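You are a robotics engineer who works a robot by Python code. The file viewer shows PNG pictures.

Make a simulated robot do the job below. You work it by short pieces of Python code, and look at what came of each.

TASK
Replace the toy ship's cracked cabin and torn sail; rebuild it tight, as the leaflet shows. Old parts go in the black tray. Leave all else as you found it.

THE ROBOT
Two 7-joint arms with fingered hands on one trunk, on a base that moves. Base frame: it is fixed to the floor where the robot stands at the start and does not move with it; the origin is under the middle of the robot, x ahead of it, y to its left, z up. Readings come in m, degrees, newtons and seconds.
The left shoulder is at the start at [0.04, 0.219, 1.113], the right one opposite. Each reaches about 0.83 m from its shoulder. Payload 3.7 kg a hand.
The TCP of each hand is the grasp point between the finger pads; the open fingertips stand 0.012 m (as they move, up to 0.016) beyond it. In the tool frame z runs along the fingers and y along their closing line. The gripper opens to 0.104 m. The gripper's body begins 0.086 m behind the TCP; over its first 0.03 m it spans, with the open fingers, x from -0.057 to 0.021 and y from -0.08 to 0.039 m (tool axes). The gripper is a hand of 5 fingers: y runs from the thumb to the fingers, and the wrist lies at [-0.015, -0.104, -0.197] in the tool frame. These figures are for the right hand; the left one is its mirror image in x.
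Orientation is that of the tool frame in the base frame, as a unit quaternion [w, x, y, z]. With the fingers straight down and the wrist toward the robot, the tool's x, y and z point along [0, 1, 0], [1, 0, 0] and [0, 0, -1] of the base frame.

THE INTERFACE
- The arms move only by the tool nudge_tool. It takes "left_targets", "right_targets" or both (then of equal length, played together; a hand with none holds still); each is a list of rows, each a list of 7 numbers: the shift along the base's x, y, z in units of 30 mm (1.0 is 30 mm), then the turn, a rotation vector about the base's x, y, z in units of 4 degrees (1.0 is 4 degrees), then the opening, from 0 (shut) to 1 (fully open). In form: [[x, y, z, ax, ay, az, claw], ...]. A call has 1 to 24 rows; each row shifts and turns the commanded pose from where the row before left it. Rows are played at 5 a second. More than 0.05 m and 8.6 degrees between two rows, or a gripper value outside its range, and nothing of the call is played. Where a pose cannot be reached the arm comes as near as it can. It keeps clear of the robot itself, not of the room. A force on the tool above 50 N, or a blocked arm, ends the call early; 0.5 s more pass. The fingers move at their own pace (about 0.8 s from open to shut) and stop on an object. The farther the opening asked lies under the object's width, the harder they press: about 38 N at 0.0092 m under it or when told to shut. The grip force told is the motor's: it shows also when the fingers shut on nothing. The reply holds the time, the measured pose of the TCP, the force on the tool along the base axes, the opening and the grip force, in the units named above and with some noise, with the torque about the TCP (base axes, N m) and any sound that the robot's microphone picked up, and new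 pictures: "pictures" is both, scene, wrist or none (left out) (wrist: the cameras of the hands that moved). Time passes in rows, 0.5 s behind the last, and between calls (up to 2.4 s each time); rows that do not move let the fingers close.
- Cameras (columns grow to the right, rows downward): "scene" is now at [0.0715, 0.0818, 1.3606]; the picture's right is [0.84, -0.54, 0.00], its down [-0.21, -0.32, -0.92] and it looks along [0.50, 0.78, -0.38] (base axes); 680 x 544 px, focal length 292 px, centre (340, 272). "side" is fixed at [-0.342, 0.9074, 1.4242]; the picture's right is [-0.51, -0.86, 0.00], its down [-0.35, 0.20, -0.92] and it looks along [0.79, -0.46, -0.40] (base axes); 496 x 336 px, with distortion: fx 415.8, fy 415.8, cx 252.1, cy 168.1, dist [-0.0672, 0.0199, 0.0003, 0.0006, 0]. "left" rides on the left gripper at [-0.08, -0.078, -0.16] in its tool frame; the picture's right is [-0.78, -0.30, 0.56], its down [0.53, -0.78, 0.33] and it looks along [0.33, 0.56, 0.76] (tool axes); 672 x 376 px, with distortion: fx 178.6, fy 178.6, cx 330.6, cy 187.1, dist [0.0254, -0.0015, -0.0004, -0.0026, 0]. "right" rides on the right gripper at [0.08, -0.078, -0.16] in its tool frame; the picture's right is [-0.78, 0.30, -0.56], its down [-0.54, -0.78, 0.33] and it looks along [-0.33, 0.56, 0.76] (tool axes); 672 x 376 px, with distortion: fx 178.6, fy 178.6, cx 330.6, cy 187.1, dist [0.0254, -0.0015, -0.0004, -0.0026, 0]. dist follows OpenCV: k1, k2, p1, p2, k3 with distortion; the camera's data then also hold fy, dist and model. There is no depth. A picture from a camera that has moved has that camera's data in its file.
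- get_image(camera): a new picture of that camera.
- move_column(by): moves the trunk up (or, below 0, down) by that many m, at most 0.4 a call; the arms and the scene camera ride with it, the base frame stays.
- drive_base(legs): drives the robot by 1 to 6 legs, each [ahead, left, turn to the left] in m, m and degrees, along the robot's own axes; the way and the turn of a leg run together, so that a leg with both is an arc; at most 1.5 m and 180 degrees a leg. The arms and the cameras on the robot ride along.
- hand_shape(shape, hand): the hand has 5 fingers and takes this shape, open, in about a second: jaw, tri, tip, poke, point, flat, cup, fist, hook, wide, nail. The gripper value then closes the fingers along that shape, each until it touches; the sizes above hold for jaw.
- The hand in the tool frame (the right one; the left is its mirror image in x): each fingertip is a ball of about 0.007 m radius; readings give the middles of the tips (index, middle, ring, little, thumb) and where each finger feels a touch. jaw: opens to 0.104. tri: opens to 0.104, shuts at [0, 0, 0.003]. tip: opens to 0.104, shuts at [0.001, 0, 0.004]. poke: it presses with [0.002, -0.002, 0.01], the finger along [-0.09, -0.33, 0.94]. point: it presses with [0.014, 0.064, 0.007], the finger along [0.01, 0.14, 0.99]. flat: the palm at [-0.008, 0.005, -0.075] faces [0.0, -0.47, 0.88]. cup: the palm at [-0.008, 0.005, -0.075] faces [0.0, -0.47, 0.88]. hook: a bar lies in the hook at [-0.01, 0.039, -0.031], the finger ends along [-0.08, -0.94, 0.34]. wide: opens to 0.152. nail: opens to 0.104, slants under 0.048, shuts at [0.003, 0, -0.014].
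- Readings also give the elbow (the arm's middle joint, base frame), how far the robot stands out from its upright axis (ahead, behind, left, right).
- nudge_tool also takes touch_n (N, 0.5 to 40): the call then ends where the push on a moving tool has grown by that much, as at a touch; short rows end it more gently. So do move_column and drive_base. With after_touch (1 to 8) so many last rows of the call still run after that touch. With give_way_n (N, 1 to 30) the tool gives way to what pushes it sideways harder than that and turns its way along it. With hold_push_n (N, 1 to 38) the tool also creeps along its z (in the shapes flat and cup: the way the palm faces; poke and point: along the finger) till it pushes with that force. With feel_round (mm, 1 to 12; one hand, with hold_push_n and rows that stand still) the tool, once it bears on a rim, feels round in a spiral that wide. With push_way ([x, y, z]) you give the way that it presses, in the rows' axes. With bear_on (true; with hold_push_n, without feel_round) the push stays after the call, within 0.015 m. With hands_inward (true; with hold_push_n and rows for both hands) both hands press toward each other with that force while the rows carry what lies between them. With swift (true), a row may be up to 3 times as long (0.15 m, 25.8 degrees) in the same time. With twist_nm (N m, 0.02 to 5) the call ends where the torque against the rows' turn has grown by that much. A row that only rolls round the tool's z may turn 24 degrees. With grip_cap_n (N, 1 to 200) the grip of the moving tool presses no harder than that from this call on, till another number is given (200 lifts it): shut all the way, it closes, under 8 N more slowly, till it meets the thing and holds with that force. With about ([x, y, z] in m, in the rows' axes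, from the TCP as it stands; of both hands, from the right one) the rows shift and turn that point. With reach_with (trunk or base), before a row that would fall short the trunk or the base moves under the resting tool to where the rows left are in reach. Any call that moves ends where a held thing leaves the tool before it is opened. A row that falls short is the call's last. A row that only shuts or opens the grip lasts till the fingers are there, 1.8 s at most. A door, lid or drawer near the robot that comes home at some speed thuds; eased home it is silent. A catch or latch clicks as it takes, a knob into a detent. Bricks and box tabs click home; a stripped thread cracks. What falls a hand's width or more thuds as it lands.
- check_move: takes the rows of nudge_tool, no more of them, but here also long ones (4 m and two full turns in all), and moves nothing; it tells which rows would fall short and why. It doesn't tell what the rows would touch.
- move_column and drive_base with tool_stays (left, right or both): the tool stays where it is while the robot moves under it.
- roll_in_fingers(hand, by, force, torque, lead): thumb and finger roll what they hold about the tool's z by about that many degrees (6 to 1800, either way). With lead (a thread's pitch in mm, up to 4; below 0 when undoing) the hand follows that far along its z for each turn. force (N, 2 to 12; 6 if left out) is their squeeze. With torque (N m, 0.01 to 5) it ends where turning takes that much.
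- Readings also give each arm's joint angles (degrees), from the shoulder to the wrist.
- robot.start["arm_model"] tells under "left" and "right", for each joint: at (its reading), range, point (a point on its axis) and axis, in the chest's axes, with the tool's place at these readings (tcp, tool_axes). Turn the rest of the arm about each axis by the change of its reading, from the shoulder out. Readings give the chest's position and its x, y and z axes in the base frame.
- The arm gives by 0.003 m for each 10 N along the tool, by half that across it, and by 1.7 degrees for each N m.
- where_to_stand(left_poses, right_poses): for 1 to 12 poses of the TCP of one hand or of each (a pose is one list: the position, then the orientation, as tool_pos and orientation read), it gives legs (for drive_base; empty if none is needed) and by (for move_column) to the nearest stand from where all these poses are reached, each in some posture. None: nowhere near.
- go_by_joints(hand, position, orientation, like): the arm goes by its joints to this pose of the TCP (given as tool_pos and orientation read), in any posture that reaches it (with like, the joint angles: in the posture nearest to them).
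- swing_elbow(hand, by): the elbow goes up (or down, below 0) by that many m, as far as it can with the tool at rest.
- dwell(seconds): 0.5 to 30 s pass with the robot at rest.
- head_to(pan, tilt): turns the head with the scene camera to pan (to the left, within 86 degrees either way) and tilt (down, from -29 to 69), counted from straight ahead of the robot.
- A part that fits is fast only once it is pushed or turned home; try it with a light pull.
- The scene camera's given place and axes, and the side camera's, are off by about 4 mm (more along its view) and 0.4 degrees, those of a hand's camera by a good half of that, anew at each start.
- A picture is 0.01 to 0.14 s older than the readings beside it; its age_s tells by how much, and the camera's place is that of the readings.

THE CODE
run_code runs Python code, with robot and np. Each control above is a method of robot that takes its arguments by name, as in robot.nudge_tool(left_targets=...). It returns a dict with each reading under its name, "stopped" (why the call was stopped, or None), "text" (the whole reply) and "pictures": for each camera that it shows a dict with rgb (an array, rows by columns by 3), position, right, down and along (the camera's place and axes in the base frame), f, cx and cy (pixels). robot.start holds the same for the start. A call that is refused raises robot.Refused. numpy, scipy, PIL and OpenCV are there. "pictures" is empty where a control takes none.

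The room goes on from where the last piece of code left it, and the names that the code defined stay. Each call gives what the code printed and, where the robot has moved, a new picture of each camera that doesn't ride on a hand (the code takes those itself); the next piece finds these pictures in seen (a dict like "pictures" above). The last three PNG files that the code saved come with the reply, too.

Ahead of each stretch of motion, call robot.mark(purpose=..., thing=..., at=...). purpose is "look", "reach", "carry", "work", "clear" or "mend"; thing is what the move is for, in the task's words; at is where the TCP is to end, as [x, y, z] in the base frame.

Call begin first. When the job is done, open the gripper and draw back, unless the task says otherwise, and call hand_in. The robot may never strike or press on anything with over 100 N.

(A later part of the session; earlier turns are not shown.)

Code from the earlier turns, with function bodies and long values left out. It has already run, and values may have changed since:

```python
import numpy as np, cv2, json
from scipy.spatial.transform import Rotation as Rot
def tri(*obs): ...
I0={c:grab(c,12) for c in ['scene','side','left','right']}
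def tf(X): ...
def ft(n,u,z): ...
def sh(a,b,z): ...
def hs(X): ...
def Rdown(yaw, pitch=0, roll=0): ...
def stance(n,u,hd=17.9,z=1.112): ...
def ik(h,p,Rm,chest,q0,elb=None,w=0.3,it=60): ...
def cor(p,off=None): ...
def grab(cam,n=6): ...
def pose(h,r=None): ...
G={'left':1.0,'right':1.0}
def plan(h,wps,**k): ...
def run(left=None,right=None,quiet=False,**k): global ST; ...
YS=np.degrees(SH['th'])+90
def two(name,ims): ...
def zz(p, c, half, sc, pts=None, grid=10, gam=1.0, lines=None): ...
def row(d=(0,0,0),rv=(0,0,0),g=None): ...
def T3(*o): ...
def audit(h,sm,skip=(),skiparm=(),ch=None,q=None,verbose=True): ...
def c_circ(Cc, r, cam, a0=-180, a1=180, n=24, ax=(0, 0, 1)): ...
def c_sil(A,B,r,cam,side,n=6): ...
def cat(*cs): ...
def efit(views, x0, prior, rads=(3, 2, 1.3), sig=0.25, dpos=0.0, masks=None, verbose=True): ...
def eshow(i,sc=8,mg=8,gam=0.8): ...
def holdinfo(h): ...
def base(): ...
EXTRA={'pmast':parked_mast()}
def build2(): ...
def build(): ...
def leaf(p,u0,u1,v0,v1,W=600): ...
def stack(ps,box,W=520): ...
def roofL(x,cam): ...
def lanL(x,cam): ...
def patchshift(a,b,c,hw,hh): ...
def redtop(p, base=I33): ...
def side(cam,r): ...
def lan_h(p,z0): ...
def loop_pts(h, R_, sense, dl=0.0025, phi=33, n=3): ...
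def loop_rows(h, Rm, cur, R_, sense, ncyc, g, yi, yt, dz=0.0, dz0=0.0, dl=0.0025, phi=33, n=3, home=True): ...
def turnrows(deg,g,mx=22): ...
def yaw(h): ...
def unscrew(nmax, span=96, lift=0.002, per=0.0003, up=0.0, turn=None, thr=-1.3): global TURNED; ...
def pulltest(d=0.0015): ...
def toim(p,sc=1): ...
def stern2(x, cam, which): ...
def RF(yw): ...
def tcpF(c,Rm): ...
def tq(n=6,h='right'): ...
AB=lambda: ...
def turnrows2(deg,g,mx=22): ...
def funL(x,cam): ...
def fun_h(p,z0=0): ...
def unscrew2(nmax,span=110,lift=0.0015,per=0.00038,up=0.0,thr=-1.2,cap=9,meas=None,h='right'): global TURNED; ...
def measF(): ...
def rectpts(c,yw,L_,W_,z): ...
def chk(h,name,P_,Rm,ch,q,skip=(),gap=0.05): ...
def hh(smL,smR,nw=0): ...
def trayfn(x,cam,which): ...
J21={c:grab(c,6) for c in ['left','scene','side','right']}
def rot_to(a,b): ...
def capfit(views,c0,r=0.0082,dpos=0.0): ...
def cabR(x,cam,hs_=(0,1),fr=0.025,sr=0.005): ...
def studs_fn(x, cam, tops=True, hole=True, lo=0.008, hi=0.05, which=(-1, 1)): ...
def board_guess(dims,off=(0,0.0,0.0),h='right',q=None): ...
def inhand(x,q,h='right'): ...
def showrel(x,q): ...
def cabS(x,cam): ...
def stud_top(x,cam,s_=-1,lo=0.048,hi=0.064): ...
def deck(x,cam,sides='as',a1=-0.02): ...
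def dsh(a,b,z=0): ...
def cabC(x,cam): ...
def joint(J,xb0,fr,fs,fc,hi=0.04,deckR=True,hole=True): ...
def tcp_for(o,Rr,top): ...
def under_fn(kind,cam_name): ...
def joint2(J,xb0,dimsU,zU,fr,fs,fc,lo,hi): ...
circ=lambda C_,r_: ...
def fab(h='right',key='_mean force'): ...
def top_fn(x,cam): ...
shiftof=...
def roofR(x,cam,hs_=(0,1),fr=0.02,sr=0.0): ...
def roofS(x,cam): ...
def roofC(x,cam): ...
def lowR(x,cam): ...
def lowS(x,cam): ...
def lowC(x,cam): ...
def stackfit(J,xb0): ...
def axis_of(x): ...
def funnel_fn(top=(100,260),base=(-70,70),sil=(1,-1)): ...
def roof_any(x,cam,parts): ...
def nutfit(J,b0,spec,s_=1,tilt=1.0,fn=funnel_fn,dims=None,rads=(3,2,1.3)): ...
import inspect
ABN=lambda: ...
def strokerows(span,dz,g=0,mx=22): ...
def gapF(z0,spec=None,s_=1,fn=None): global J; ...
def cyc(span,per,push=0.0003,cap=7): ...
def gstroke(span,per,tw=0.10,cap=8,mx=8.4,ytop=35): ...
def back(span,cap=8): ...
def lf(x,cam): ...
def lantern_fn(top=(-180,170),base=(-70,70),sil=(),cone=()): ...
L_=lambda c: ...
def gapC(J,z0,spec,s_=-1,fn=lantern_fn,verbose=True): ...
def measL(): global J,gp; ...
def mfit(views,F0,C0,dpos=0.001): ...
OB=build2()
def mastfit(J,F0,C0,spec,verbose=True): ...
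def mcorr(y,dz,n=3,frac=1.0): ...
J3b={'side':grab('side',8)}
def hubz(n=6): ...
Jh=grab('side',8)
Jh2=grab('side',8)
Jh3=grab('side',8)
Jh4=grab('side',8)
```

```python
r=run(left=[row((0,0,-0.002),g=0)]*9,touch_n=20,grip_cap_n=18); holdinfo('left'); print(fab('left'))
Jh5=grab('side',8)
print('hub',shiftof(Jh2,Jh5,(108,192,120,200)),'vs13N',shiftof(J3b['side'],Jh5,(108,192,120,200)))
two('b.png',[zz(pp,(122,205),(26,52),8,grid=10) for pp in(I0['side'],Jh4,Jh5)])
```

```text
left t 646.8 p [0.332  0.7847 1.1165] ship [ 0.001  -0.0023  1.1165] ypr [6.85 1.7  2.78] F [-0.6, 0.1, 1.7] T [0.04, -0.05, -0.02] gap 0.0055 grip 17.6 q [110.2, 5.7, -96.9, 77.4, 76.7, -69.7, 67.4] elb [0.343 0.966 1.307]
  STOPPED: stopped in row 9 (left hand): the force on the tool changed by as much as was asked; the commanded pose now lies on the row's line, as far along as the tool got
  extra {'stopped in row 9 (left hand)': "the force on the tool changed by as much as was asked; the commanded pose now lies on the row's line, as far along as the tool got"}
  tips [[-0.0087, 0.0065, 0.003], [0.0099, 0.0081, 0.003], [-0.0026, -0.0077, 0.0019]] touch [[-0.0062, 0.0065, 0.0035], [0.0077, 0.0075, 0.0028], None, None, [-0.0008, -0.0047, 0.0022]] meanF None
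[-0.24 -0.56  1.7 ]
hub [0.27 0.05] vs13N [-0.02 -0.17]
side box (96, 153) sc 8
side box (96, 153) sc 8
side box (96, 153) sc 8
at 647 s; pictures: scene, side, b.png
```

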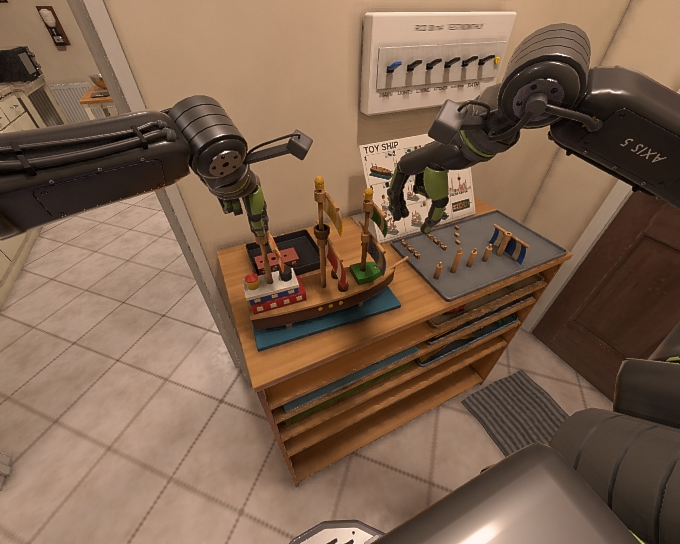

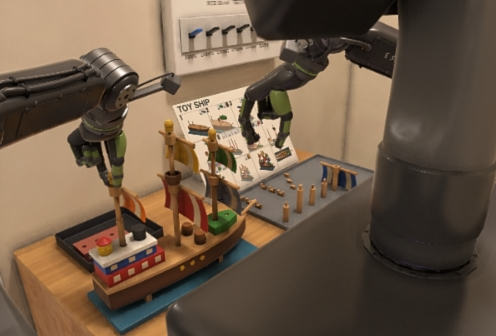

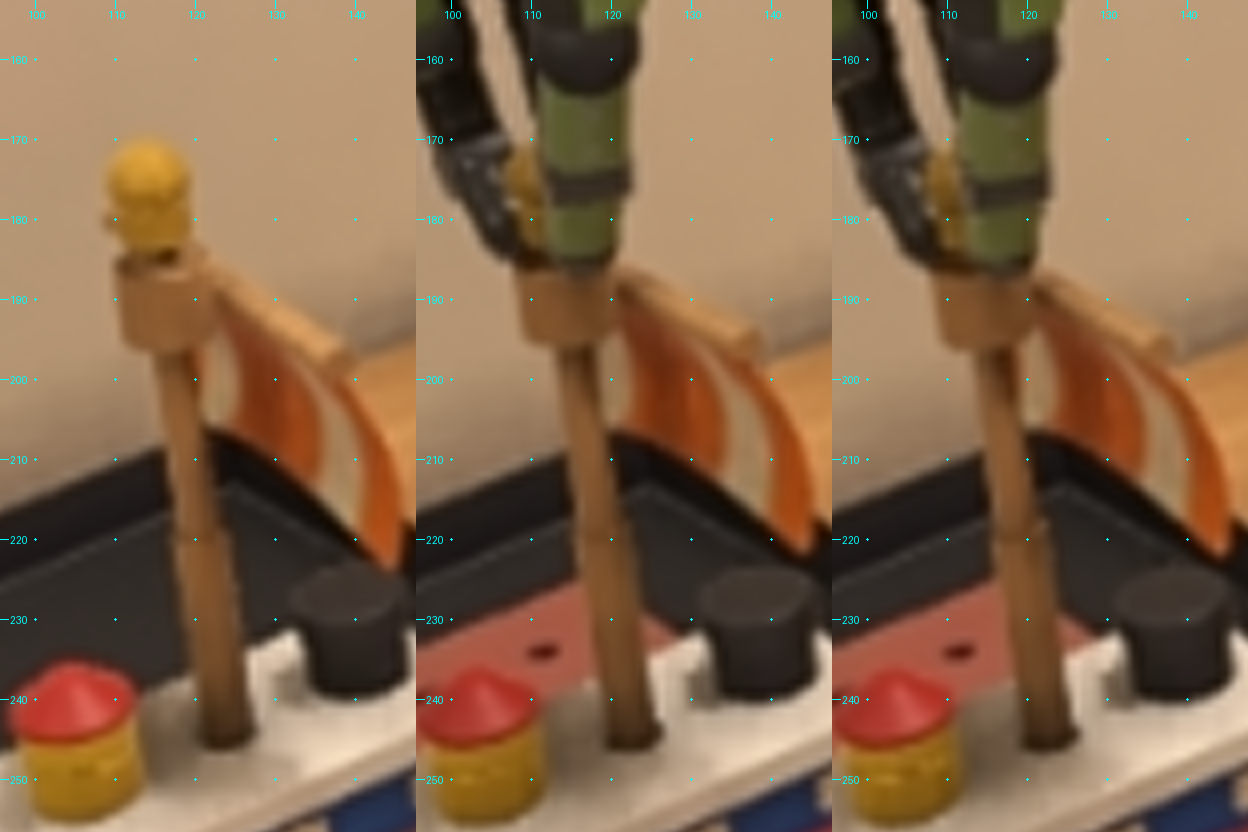

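```python
J={c:grab(c,8) for c in('scene','side','left','right')}; J60=J
cFm=sh(0.225,0,1.06)
two('a.png',[zz(J['side'],cFm,(38,62),7,grid=10),zz(J['scene'],cFm,(38,62),7,grid=10),zz(J['left'],cFm,(50,62),7,grid=10)])
cP=ft(0.516,0.07,0.90)
two('b.png',[zz(J['scene'],cP,(60,40),10,grid=10)])
print([ (k,list(globals()[k].keys())) for k in('J21','J23','J24','J3','J13')])
two('c.png',[zz(J21['scene'],ft(0.516,0.05,0.90),(90,60),7,grid=10)])
```

```text
side box (176, 110) sc 7
scene box (329, 168) sc 7
left box (475, 48) sc 7
scene box (417, 212) sc 10
[('J21', ['left', 'scene', 'side', 'right']), ('J23', ['left', 'scene']), ('J24', ['left', 'scene', 'right', 'side']), ('J3', ['left', 'right']), ('J13', ['right', 'scene'])]
scene box (317, 238) sc 7
at 647 s; pictures: a.png, b.png, c.png
```

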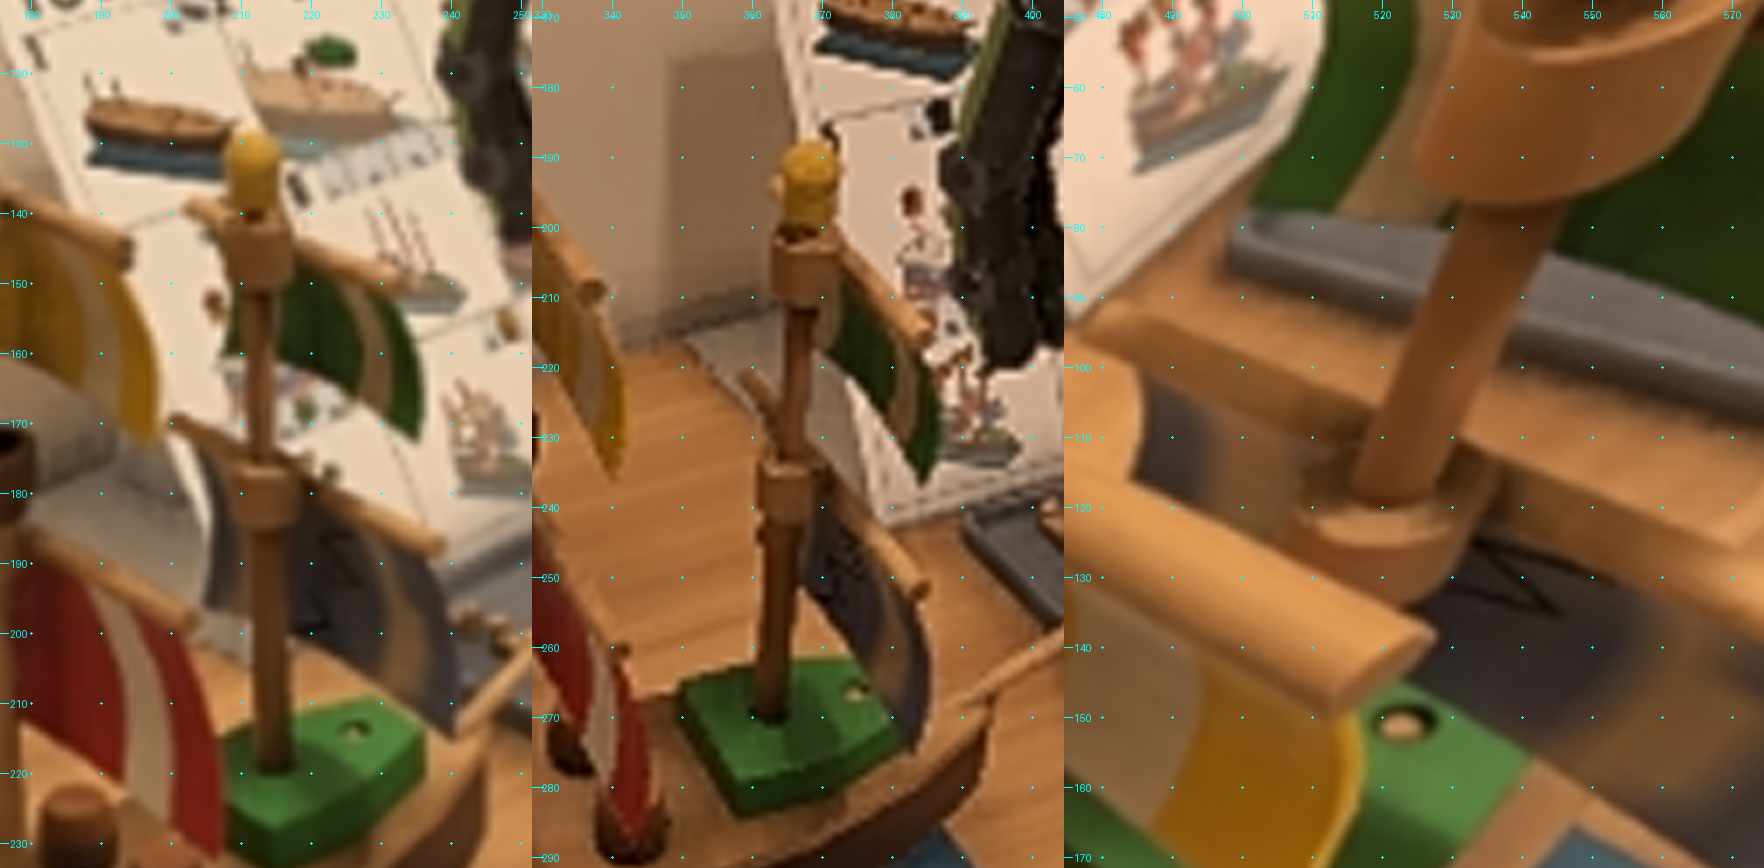

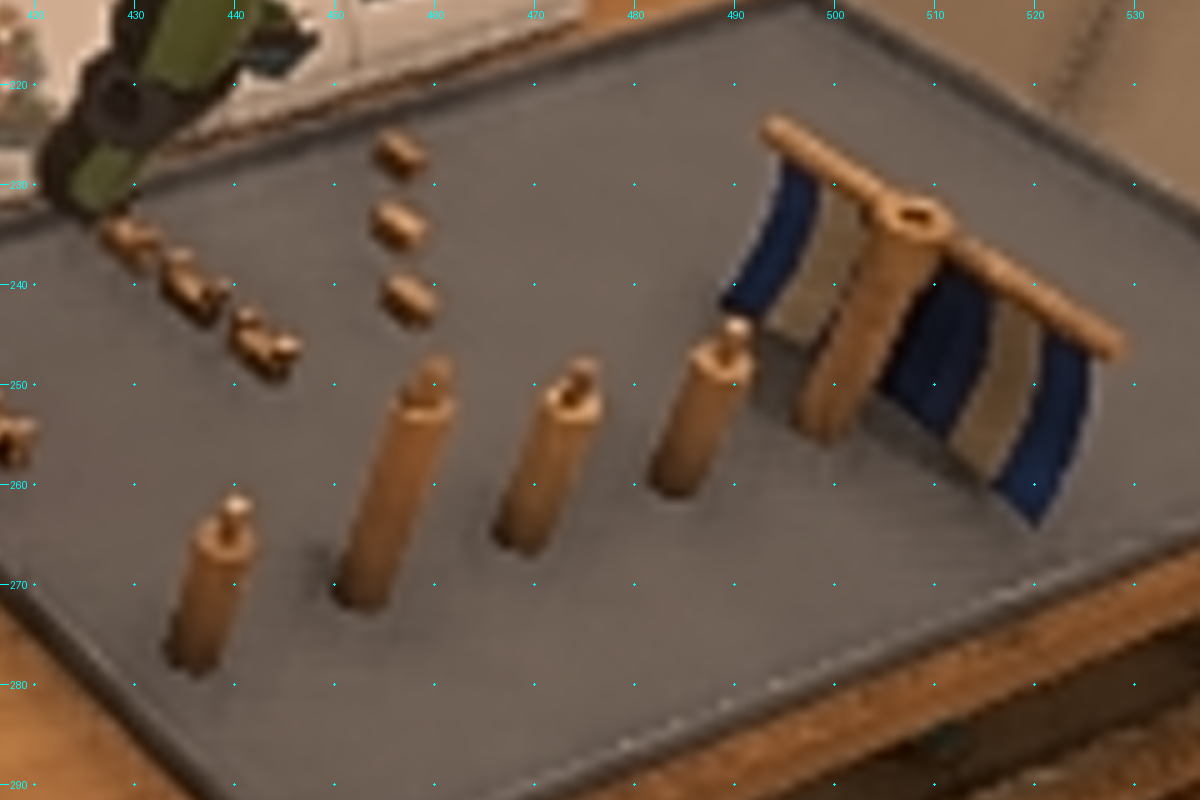

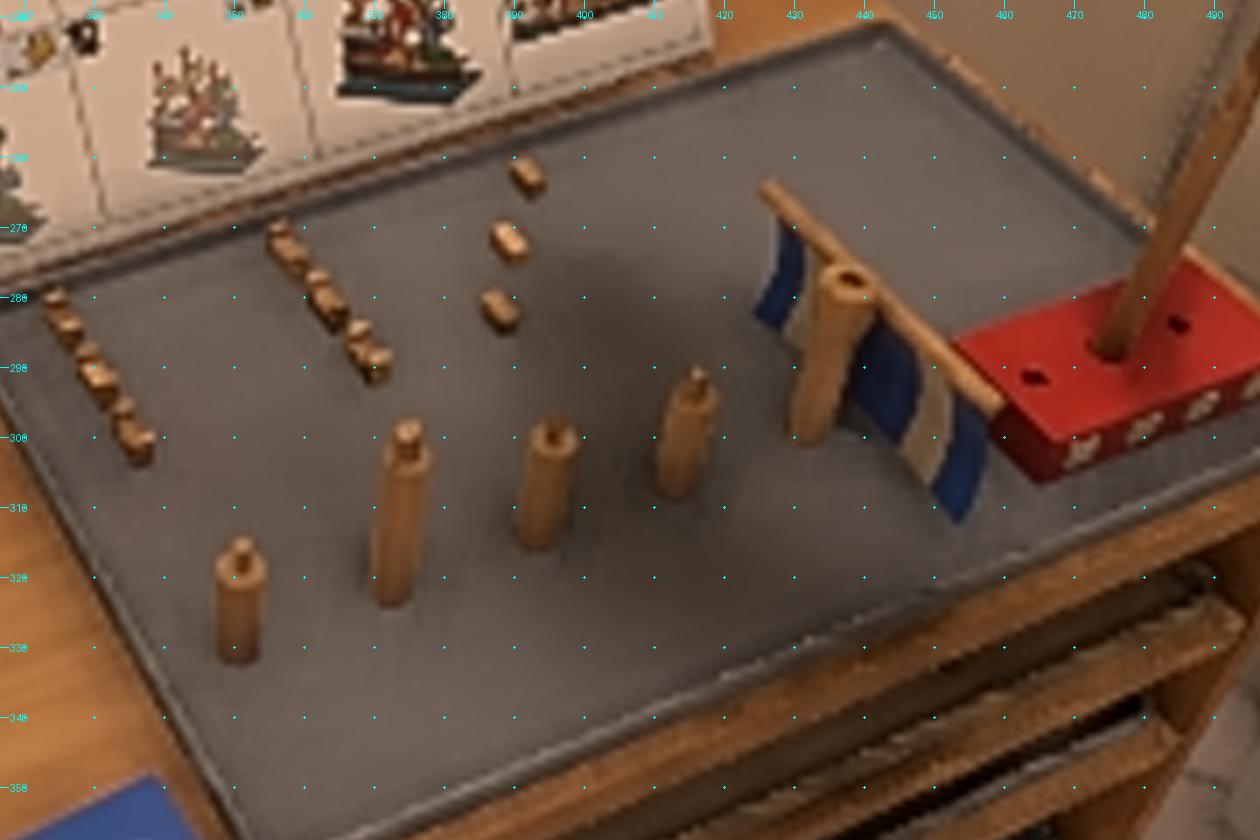

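```python
zz(J['left'],(530,90),(110,90),6,grid=10,gam=0.85).save('a.png')
sd_=J['side']; sc_=J['scene']
S_=lambda x,y:(176+x/7-.5,110+y/7-.5); C_=lambda x,y:(329+(x-532)/7-.5,168+y/7-.5)
print('green yard stb'); g1=T3((sd_,S_(402,283)),(sc_,C_(925,329)))
print('green foot stb'); g2=T3((sd_,S_(419,443)),(sc_,C_(923,485)))
print('torn yard stb'); t1=T3((sd_,S_(436,548)),(sc_,C_(921,590)))
print('torn yard port'); t2=T3((sd_,S_(178,420)),(sc_,C_(748,378)))
print('torn foot stb'); t3=T3((sd_,S_(452,735)),(sc_,C_(915,752)))
print('cap'); c1=T3((sd_,S_(252,157)),(sc_,C_(811,170)))
print('mast at deck'); m1=T3((sd_,S_(274,766)),(sc_,C_(768,718)))
Q_=lambda x,y:(417+x/10-.5,212+y/10-.5); W_=lambda x,y:(317+x/7-.5,238+y/7-.5)
for nm,a,b in(('ns hub top',(916,215),(850,280)),('ns yard far',(772,125),(768,186)),('ns yard near',(1118,347),(997,405)),('ns foot near',(1037,528),(957,525)),('ns foot far',(720,303),(752,317)),('peg3 top',(584,366),(557,424)),('peg3 sh',(573,404),(553,438)),('peg4 top',(737,326),(698,373)),('peg1 top',(237,505),(243,545))):
    P_,e_=tri((cor(sc_),np.array(Q_(*a))),(cor(J21['scene']),np.array(W_(*b)))); print(nm,tf(P_),[np.round(v,1).tolist() for v in e_])
```

```text
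left box (420, 0) sc 6
green yard stb
   [0.3466 0.5465 1.121 ] ship [ 0.2356 -0.0456  1.121 ] [[-0.3, -0.2], [0.2, 0.3]]
green foot stb
   [0.3447 0.5427 1.0706] ship [ 0.2389 -0.0484  1.0706] [[-0.1, -0.1], [0.1, 0.1]]
torn yard stb
   [0.3334 0.5433 1.0412] ship [ 0.2356 -0.0592  1.0412] [[0.1, 0.1], [-0.1, -0.1]]
torn yard port
   [0.4454 0.5754 1.0468] ship [0.2315 0.0573 1.0468] [[-0.0, -0.0], [0.0, 0.0]]
torn foot stb
   [0.3311 0.5397 0.9783] ship [ 0.2385 -0.0623  0.9783] [[0.3, 0.2], [-0.2, -0.2]]
cap
   [0.3856 0.573  1.1513] ship [ 0.2193 -0.0014  1.1513] [[0.1, 0.1], [-0.1, -0.1]]
mast at deck
   [0.3805 0.5764 0.9532] ship [ 0.2149 -0.0055  0.9532] [[0.2, 0.2], [-0.2, -0.2]]
ns hub top [ 0.5184 -0.036   0.9352] [[0.1, 0.1], [-0.1, -0.1]]
ns yard far [ 0.5806 -0.0501  0.9257] [[0.1, 0.1], [-0.1, -0.1]]
ns yard near [ 0.4569 -0.0511  0.9242] [[0.2, 0.2], [-0.2, -0.3]]
ns foot near [ 0.4572 -0.0573  0.8569] [[-0.1, -0.1], [0.1, 0.1]]
ns foot far [ 0.5758 -0.0541  0.86  ] [[0.2, 0.2], [-0.2, -0.3]]
peg3 top [0.5147 0.0869 0.9216] [[0.4, 0.5], [-0.4, -0.6]]
peg3 sh [0.5189 0.0822 0.9059] [[-0.1, -0.1], [0.1, 0.1]]
peg4 top [0.5175 0.0253 0.9155] [[0.1, 0.1], [-0.1, -0.1]]
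peg1 top [0.5189 0.2019 0.9105] [[0.1, 0.2], [-0.1, -0.2]]
at 647 s; pictures: a.png
```

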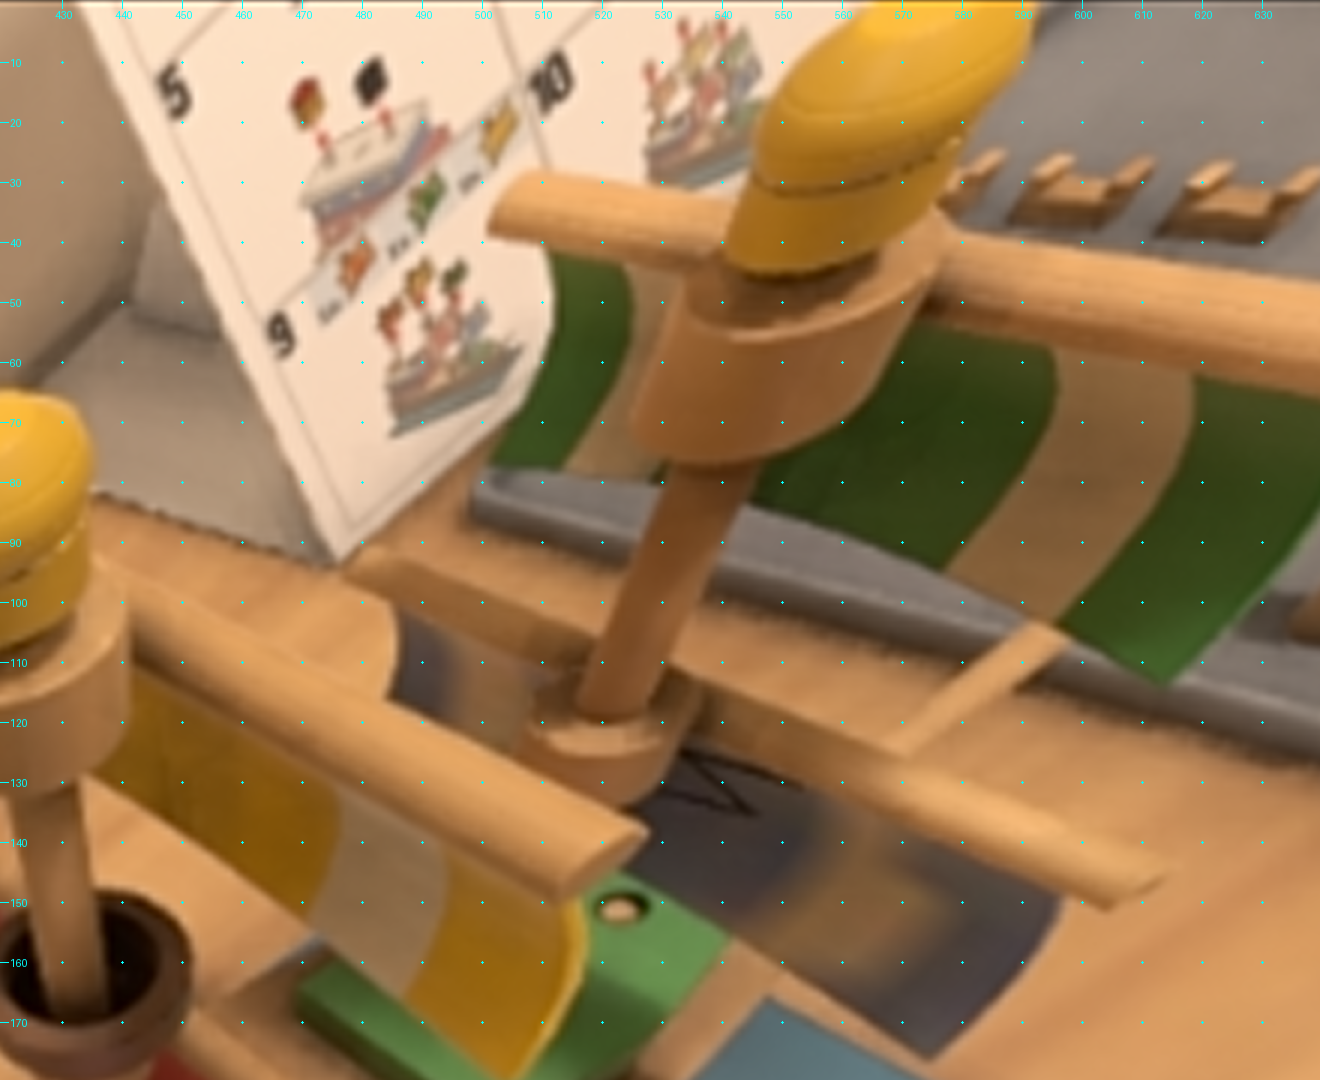

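```python
def sailT(x):
    # x: hub centre, tilt about base x,y (deg), heading of the yard's port end (deg). local: (fore, port, up)
    Rm=Rot.from_rotvec(np.radians([x[3],x[4],0])).as_matrix()@Rot.from_euler('z',x[5]-90,degrees=True).as_matrix()
    return (lambda a,b,z: np.array(x[:3])+Rm@np.array([a,b,z])),Rm
def sail_any(x,D,cam,top=None,bot=None,sil=(),yard=(),mast=(),hole=None):
    # D: hub r, hub half height, yard offset, yard dz, yard r, half length
    T,Rm=sailT(x); r,hh_,ya,yz,yr,yl=D[:6]; ax=Rm[:,2]; cs=[]
    if top: cs.append(c_circ(T(0,0,hh_),r,cam,*top,12,ax))
    if bot: cs.append(c_circ(T(0,0,-hh_),r,cam,*bot,10,ax))
    if hole: cs.append(c_circ(T(0,0,hh_),hole,cam,-180,180,12,ax))
    for s_ in sil: cs.append(c_sil(T(0,0,-hh_*0.7),T(0,0,hh_*0.7),r,cam,s_,4))
    for b0,b1,s_ in yard: cs.append(c_sil(T(ya,b0,yz),T(ya,b1,yz),yr,cam,s_,7))
    for z0,z1,rr,s_ in mast: cs.append(c_sil(T(0,0,z0),T(0,0,z1),rr,cam,s_,6))
    return cat(*cs)
def sail_lines(x,D,cam,drop=0.06):
    T,Rm=sailT(x); r,hh_,ya,yz,yr,yl=D[:6]; ax=Rm[:,2]
    L=[c_circ(T(0,0,z),r,cam,n=40,ax=ax)[0] for z in(hh_,-hh_)]
    L+=[c_sil(T(ya,-yl,yz),T(ya,yl,yz),yr,cam,s_,7)[0] for s_ in(1,-1)]+[c_circ(T(ya,s_*yl,yz),yr,cam,n=20,ax=Rm[:,1])[0] for s_ in(1,-1)]
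    return L
xg=np.r_[sh(0.219,0,1.1215),0,0,YS]; Dg=np.array([0.010,0.009,0.014,0,0.0035,0.048])
xt=np.r_[sh(0.219,0,1.0445),0,0,YS]; Dt=np.array([0.010,0.009,0.014,0,0.0035,0.062])
Lc=lambda c: sail_lines(xg,Dg,J[c]['position'])+sail_lines(xt,Dt,J[c]['position'])
zz(J['left'],(560,80),(110,80),6,grid=0,gam=0.85,lines=Lc('left')).save('b.png')
two('c.png',[zz(J[c],sh(0.225,0,1.09),(30,42),11,grid=0,lines=Lc(c)) for c in('side','scene')])
```

```text
left box (450, 0) sc 6
side box (184, 117) sc 11
scene box (338, 176) sc 11
at 647 s; pictures: b.png, c.png
```

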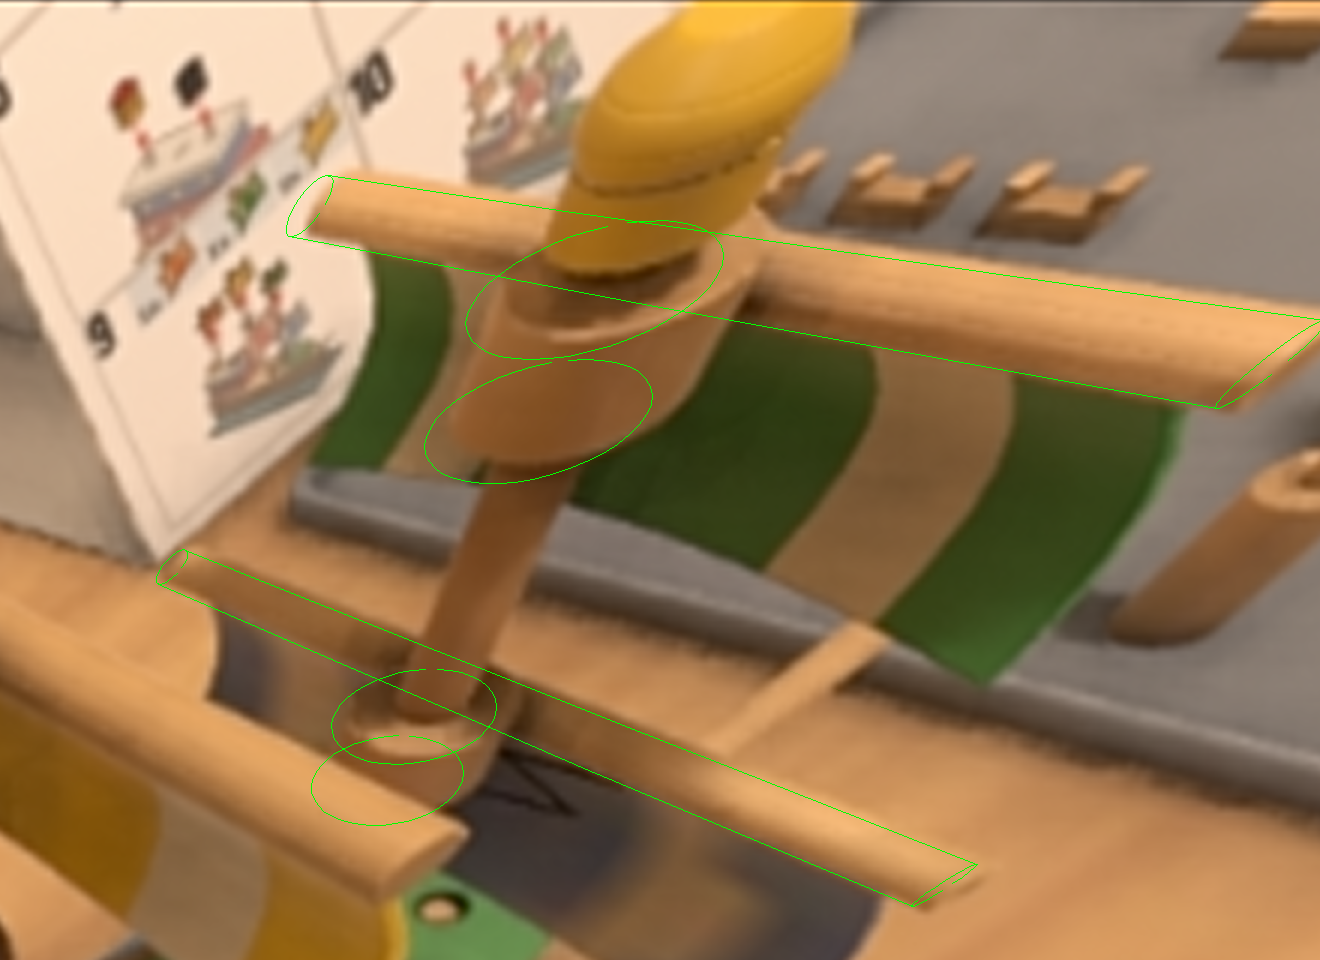

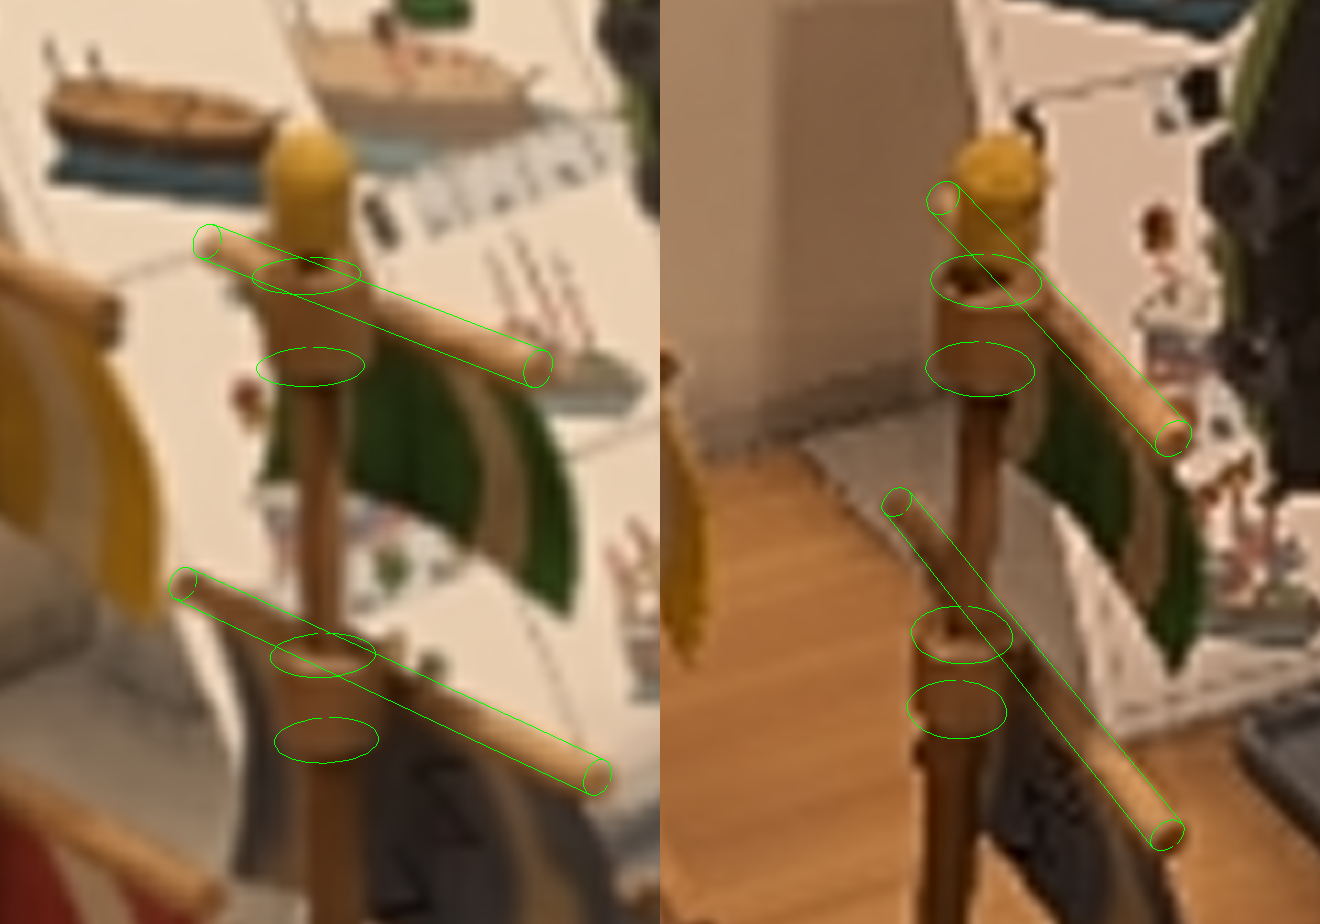

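```python
def mk(**kw): return lambda y,cam: sail_any(y[:6],y[6:12],cam,**kw)
y0=np.r_[sh(0.2208,-0.001,1.1215),0,0,YS,0.010,0.009,0.0125,0,0.0035,0.048]
views=[(J['left'],mk(top=(-100,100),bot=(-70,70),sil=(1,-1),yard=[(-0.044,-0.014,1),(-0.044,-0.014,-1),(0.018,0.044,1),(0.018,0.044,-1)],mast=[(-0.06,-0.03,0.0045,1),(-0.06,-0.03,0.0045,-1)])),
 (J['side'],mk(bot=(-70,70),sil=(1,-1),yard=[(-0.044,-0.014,1),(-0.044,-0.014,-1),(0.025,0.044,1)],mast=[(-0.06,-0.02,0.0045,1),(-0.06,-0.02,0.0045,-1)])),
 (J['scene'],mk(top=(-80,80),bot=(-70,70),sil=(1,-1),yard=[(-0.044,-0.014,1),(-0.044,-0.014,-1)],mast=[(-0.06,-0.02,0.0045,1),(-0.06,-0.02,0.0045,-1)]))]
yg,sdg=efit(views,y0,[.002,.002,.002,1,1,3,.001,.001,.002,.002,.0005,.0001],rads=(4,3,2,1.3),dpos=0.0015)
print(hs(yg[:3]),yg[3:6],yg[6:]*1000,sdg[6:]*1000)
two('a.png',[eshow(0,5),eshow(1,9),eshow(2,9)])
y0=np.r_[sh(0.2208,-0.001,1.0445),0,0,YS,0.010,0.009,0.0125,0,0.0035,0.062]
views=[(J['left'],mk(top=(-100,100),sil=(1,),yard=[(-0.058,-0.016,1),(-0.058,-0.016,-1),(0.018,0.058,1),(0.018,0.058,-1)],mast=[(0.015,0.045,0.0045,1),(0.015,0.045,0.0045,-1)])),
 (J['side'],mk(top=(-80,80),bot=(-70,70),sil=(1,-1),yard=[(-0.058,-0.016,1),(-0.058,-0.016,-1),(0.025,0.058,1),(0.025,0.058,-1)],mast=[(0.015,0.055,0.0045,1),(0.015,0.055,0.0045,-1)])),
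 (J['scene'],mk(top=(-80,80),bot=(-70,70),sil=(1,-1),yard=[(-0.058,-0.016,1),(-0.058,-0.016,-1)],mast=[(0.015,0.055,0.0045,1),(0.015,0.055,0.0045,-1)]))]
yt,sdt=efit(views,y0,[.002,.002,.002,1,1,3,.001,.001,.002,.002,.0005,.0001],rads=(4,3,2,1.3),dpos=0.0015)
print(hs(yt[:3]),yt[3:6],yt[6:]*1000,sdt[6:]*1000)
two('b.png',[eshow(0,5),eshow(1,9),eshow(2,9)])
```

```text
fit: ['left 54/70 med 0.13', 'side 26/51 med 0.23', 'scene 35/56 med 0.28']
[ 0.2211 -0.0008  1.1229] [ 1.6899  0.4157 13.5325] [10.4192  9.1279 15.8719 -4.6307  3.9983 48.    ] [0.1013 0.1022 0.9016 0.8079 0.0468 0.1   ]
fit: ['left 42/56 med 0.18', 'side 47/70 med 0.21', 'scene 40/56 med 0.27']
[ 0.2198 -0.0004  1.047 ] [ 0.5713  0.2506 13.5694] [10.3819 10.1853 16.5781 -5.7114  3.7725 62.    ] [0.1366 0.1457 0.5696 0.6555 0.0597 0.1   ]
at 647 s; pictures: a.png, b.png
```

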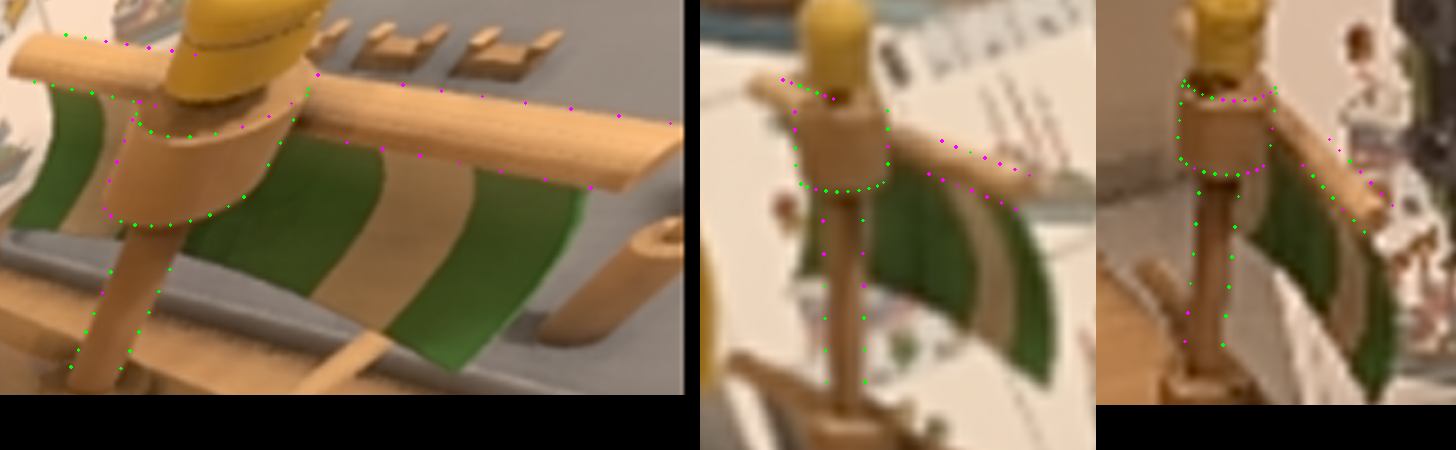

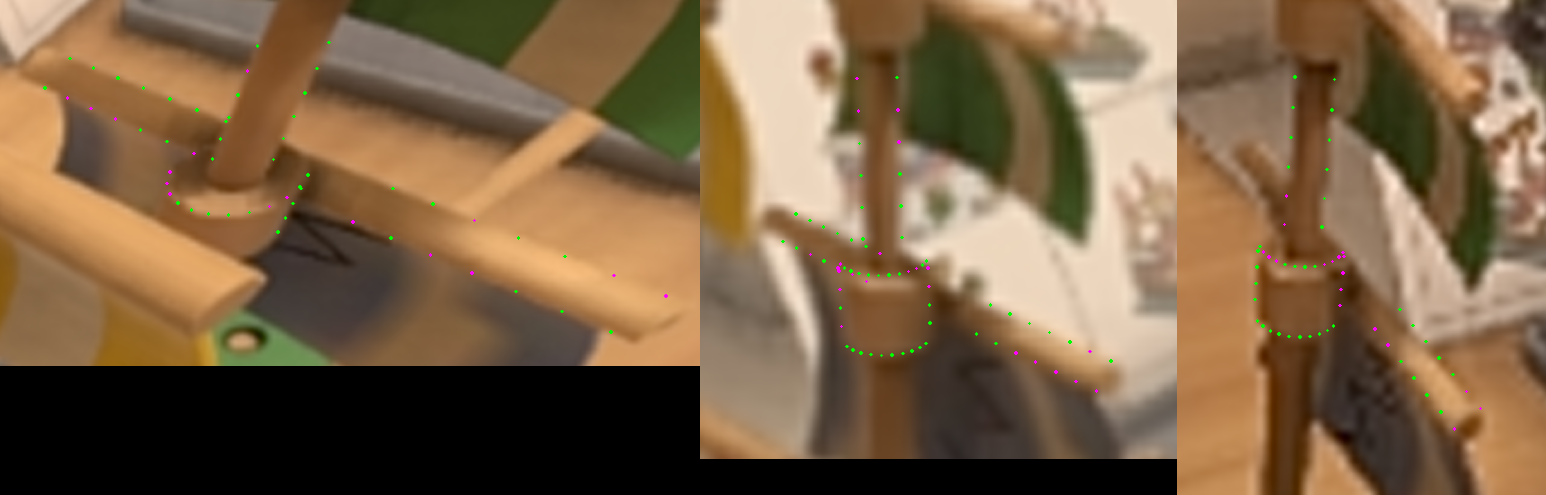

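```python
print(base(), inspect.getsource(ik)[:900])
print({k:(np.round(tf(v[:,:3].min(0)),3).tolist(),len(v)) for k,v in OB.items() if k in('foremast',)})
EXTRA['mizzen2']=np.array([list(sh(0.0005,0.0005,z))+[0.007] for z in np.arange(0.99,1.135,0.01)]+[list(sh(0.0135,b,1.102))+[0.005] for b in np.arange(-0.05,0.051,0.01)]+[list(sh(0.024,b,z))+[0.006] for b in np.arange(-0.045,0.046,0.015) for z in(1.085,1.07,1.055)])
OB=build2()
print(np.round([tf(v) for v in OB['leaflet'][[0,len(OB['leaflet'])//2,-1],:3]],3))
FM=sh(0.2205,-0.001,0)
def Zs(P_,z): return np.array([P_[0],P_[1],z])
keys=[('green',Zs(FM,1.127),Rdown(YS,0,-10),('green','foremast','forecap')),('peg3',ft(0.517,0.084,0.921),Rdown(18,0,-10),('pegs',)),
('torn',Zs(FM,1.049),Rdown(YS,0,-30),('green','foremast','forecap','bluesail')),('up',Zs(FM,1.17),Rdown(YS,0,-30),('green','foremast','forecap','bluesail')),
('tray',ft(0.775,0.487,0.927),Rdown(18,0,-30),('green','forecap','bluesail')),('tray2',ft(0.775,0.515,0.907),Rdown(18,0,-30),('green','forecap','bluesail')),('new',ft(0.518,-0.036,0.931),Rdown(18,0,-30),('newsail','pegs'))]
for (n_,u_,z_) in((0.05,0.42,1.15),(0.05,0.36,1.12),(0.07,0.40,1.12)):
    ch=stance(n_,u_,17.9,z_); print('stance',n_,u_,z_); q=np.array([105,30,-105,95,-110,60,-110.])
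    for nm,P_,R_,sk in keys: q=chk('right',nm,P_,R_,ch,q,sk,gap=0.035)
    ql=chk('left','cap',Zs(FM,1.145),Rdown(0,0,-5),ch,np.array([120,20,-93,90,100,-77,56.]),('forecap','green','foremast'),gap=0.03)
```

```text
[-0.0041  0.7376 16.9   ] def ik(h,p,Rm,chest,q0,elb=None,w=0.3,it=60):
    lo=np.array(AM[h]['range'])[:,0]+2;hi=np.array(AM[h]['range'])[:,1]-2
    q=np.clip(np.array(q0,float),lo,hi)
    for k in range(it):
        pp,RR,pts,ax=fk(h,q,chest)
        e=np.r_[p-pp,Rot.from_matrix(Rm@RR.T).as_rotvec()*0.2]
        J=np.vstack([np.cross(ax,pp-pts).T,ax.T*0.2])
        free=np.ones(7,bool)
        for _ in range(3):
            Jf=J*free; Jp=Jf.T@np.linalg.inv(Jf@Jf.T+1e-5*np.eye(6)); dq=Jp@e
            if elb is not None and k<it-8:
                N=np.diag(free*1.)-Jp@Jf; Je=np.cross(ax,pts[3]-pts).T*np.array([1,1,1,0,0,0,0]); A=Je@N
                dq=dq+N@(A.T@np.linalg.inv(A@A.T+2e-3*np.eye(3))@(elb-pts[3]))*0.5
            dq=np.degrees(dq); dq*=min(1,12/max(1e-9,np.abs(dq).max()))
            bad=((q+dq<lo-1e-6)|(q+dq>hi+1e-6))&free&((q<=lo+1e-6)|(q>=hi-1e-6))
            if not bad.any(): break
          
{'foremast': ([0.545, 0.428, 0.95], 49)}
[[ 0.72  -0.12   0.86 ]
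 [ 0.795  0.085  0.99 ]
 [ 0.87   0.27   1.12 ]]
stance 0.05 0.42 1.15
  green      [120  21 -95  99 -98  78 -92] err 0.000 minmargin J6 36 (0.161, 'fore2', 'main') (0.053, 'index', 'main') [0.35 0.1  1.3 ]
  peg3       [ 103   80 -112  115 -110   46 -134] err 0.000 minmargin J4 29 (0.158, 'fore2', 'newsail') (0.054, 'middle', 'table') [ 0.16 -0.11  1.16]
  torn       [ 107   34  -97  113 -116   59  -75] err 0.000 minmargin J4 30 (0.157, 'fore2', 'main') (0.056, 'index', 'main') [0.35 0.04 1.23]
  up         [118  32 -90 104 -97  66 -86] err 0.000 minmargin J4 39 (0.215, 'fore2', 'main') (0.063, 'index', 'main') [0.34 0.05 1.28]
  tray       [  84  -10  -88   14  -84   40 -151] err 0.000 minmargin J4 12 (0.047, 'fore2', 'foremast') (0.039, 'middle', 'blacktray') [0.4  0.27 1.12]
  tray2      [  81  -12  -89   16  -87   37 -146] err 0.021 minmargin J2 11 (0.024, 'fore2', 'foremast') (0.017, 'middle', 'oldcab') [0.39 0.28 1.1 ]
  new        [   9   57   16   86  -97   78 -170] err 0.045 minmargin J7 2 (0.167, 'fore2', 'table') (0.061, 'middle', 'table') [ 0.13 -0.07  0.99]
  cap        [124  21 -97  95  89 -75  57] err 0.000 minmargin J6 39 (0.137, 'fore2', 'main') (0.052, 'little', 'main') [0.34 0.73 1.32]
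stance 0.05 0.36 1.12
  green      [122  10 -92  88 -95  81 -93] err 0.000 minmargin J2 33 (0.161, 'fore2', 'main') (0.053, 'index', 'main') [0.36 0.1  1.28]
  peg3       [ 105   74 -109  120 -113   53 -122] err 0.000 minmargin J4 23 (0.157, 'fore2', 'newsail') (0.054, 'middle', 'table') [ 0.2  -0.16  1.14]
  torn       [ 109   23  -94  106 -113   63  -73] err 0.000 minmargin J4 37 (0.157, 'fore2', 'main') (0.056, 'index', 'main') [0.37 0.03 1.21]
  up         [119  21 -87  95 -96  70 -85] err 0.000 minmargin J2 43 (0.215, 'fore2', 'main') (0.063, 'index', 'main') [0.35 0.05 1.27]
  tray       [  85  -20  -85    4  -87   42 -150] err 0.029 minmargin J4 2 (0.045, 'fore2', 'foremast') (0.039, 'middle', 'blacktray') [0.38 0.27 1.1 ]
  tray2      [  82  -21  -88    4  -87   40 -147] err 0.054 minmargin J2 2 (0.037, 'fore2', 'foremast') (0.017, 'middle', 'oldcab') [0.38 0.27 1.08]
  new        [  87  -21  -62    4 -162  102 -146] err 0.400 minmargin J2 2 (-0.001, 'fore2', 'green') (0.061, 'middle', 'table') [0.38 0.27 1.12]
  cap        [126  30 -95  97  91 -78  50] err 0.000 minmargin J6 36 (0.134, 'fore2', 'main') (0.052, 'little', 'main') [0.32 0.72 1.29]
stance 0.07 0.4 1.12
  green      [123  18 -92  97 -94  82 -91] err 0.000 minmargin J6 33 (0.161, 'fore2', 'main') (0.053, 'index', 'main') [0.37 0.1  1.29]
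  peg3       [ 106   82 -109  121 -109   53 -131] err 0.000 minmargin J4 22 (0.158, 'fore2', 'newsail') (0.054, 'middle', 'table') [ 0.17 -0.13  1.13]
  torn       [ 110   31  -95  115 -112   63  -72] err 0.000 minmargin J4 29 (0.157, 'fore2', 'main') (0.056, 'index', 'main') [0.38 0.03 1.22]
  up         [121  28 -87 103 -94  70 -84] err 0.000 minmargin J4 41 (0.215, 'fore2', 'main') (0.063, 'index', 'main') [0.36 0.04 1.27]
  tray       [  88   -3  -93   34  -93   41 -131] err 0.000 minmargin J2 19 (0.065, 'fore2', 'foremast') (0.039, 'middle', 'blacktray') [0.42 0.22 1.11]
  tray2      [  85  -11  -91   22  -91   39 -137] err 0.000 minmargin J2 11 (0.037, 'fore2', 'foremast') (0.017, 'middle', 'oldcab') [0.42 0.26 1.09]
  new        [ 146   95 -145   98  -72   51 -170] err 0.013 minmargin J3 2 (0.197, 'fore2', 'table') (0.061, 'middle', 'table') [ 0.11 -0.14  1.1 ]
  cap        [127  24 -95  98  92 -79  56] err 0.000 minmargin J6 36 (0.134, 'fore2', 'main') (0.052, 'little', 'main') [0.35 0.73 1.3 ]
at 647 s; pictures: none, as the robot has not moved
```

```python
pl,Rl=pose('left'); b0=base(); TGT=(0.058,0.41)
dn,du=TGT[0]-b0[0],TGT[1]-b0[1]
fm=tf(FM); WL=ft(fm[0]-dn-0.005,fm[1]-du,1.262)
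robot.mark(purpose='clear',thing='rear mast',at=[float(v) for v in WL])
G['left']=0.27
sm,rows=plan('left',[(pl+[0,0,0.045],Rl,0.27,0.02),(WL,Rdown(2,0,-4),0.3)],blend=0.025)
ok=audit('left',sm,skip=('mizzen2',)); print(ok)
if ok:
    run(left=[row((0,0,0.0005),g=0.2),row((0,0,0.002),g=0.27)]+rows)
    J={c:grab(c,8) for c in('scene','side','right')}; J61=J
    two('a.png',[zz(pp,(122,205),(26,52),8,grid=10) for pp in(I0['side'],J['side'])]+[zz(J['scene'],sh(0,0,1.06),(30,52),8,grid=10)])
    print('cap',shiftof(I0['side'],J['side'],(107,168,121,183)),'hub',shiftof(I0['side'],J['side'],(108,186,120,200)),'funnel',shiftof(I0['side'],J['side'],(130,222,148,241)),'maincap',shiftof(I0['side'],J['side'],(161,118,176,136)))
```

```text
left 10 rows; hand (0.087, 'index', 'main', 0) arm (0.162, 'fore2', 'mizzen2', 0) ikerr 0.0000 q [126  23 -88  91  92 -86  54] margin [ 44  29  50  53  72  29 105] elbow [0.29 1.05 1.38]
True
left t 650.2 p [0.2219 0.8636 1.2638] ship [-0.1022 -0.0901  1.2638] ypr [ 2.37 -0.49 -3.98] F [0.2, 0.0, 0.2] T [0.0, 0.0, 0.02] gap 0.0314 grip 0.1 q [125.6, 21.5, -86.4, 90.0, 91.4, -88.0, 54.2] elb [0.288 1.051 1.374]
side box (96, 153) sc 8
side box (96, 153) sc 8
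scene box (233, 201) sc 8
cap [-1.11  0.11] hub [-1.13 -0.17] funnel [-1.25  0.31] maincap [-0.8  0. ]
at 650 s; pictures: scene, side, a.png
```

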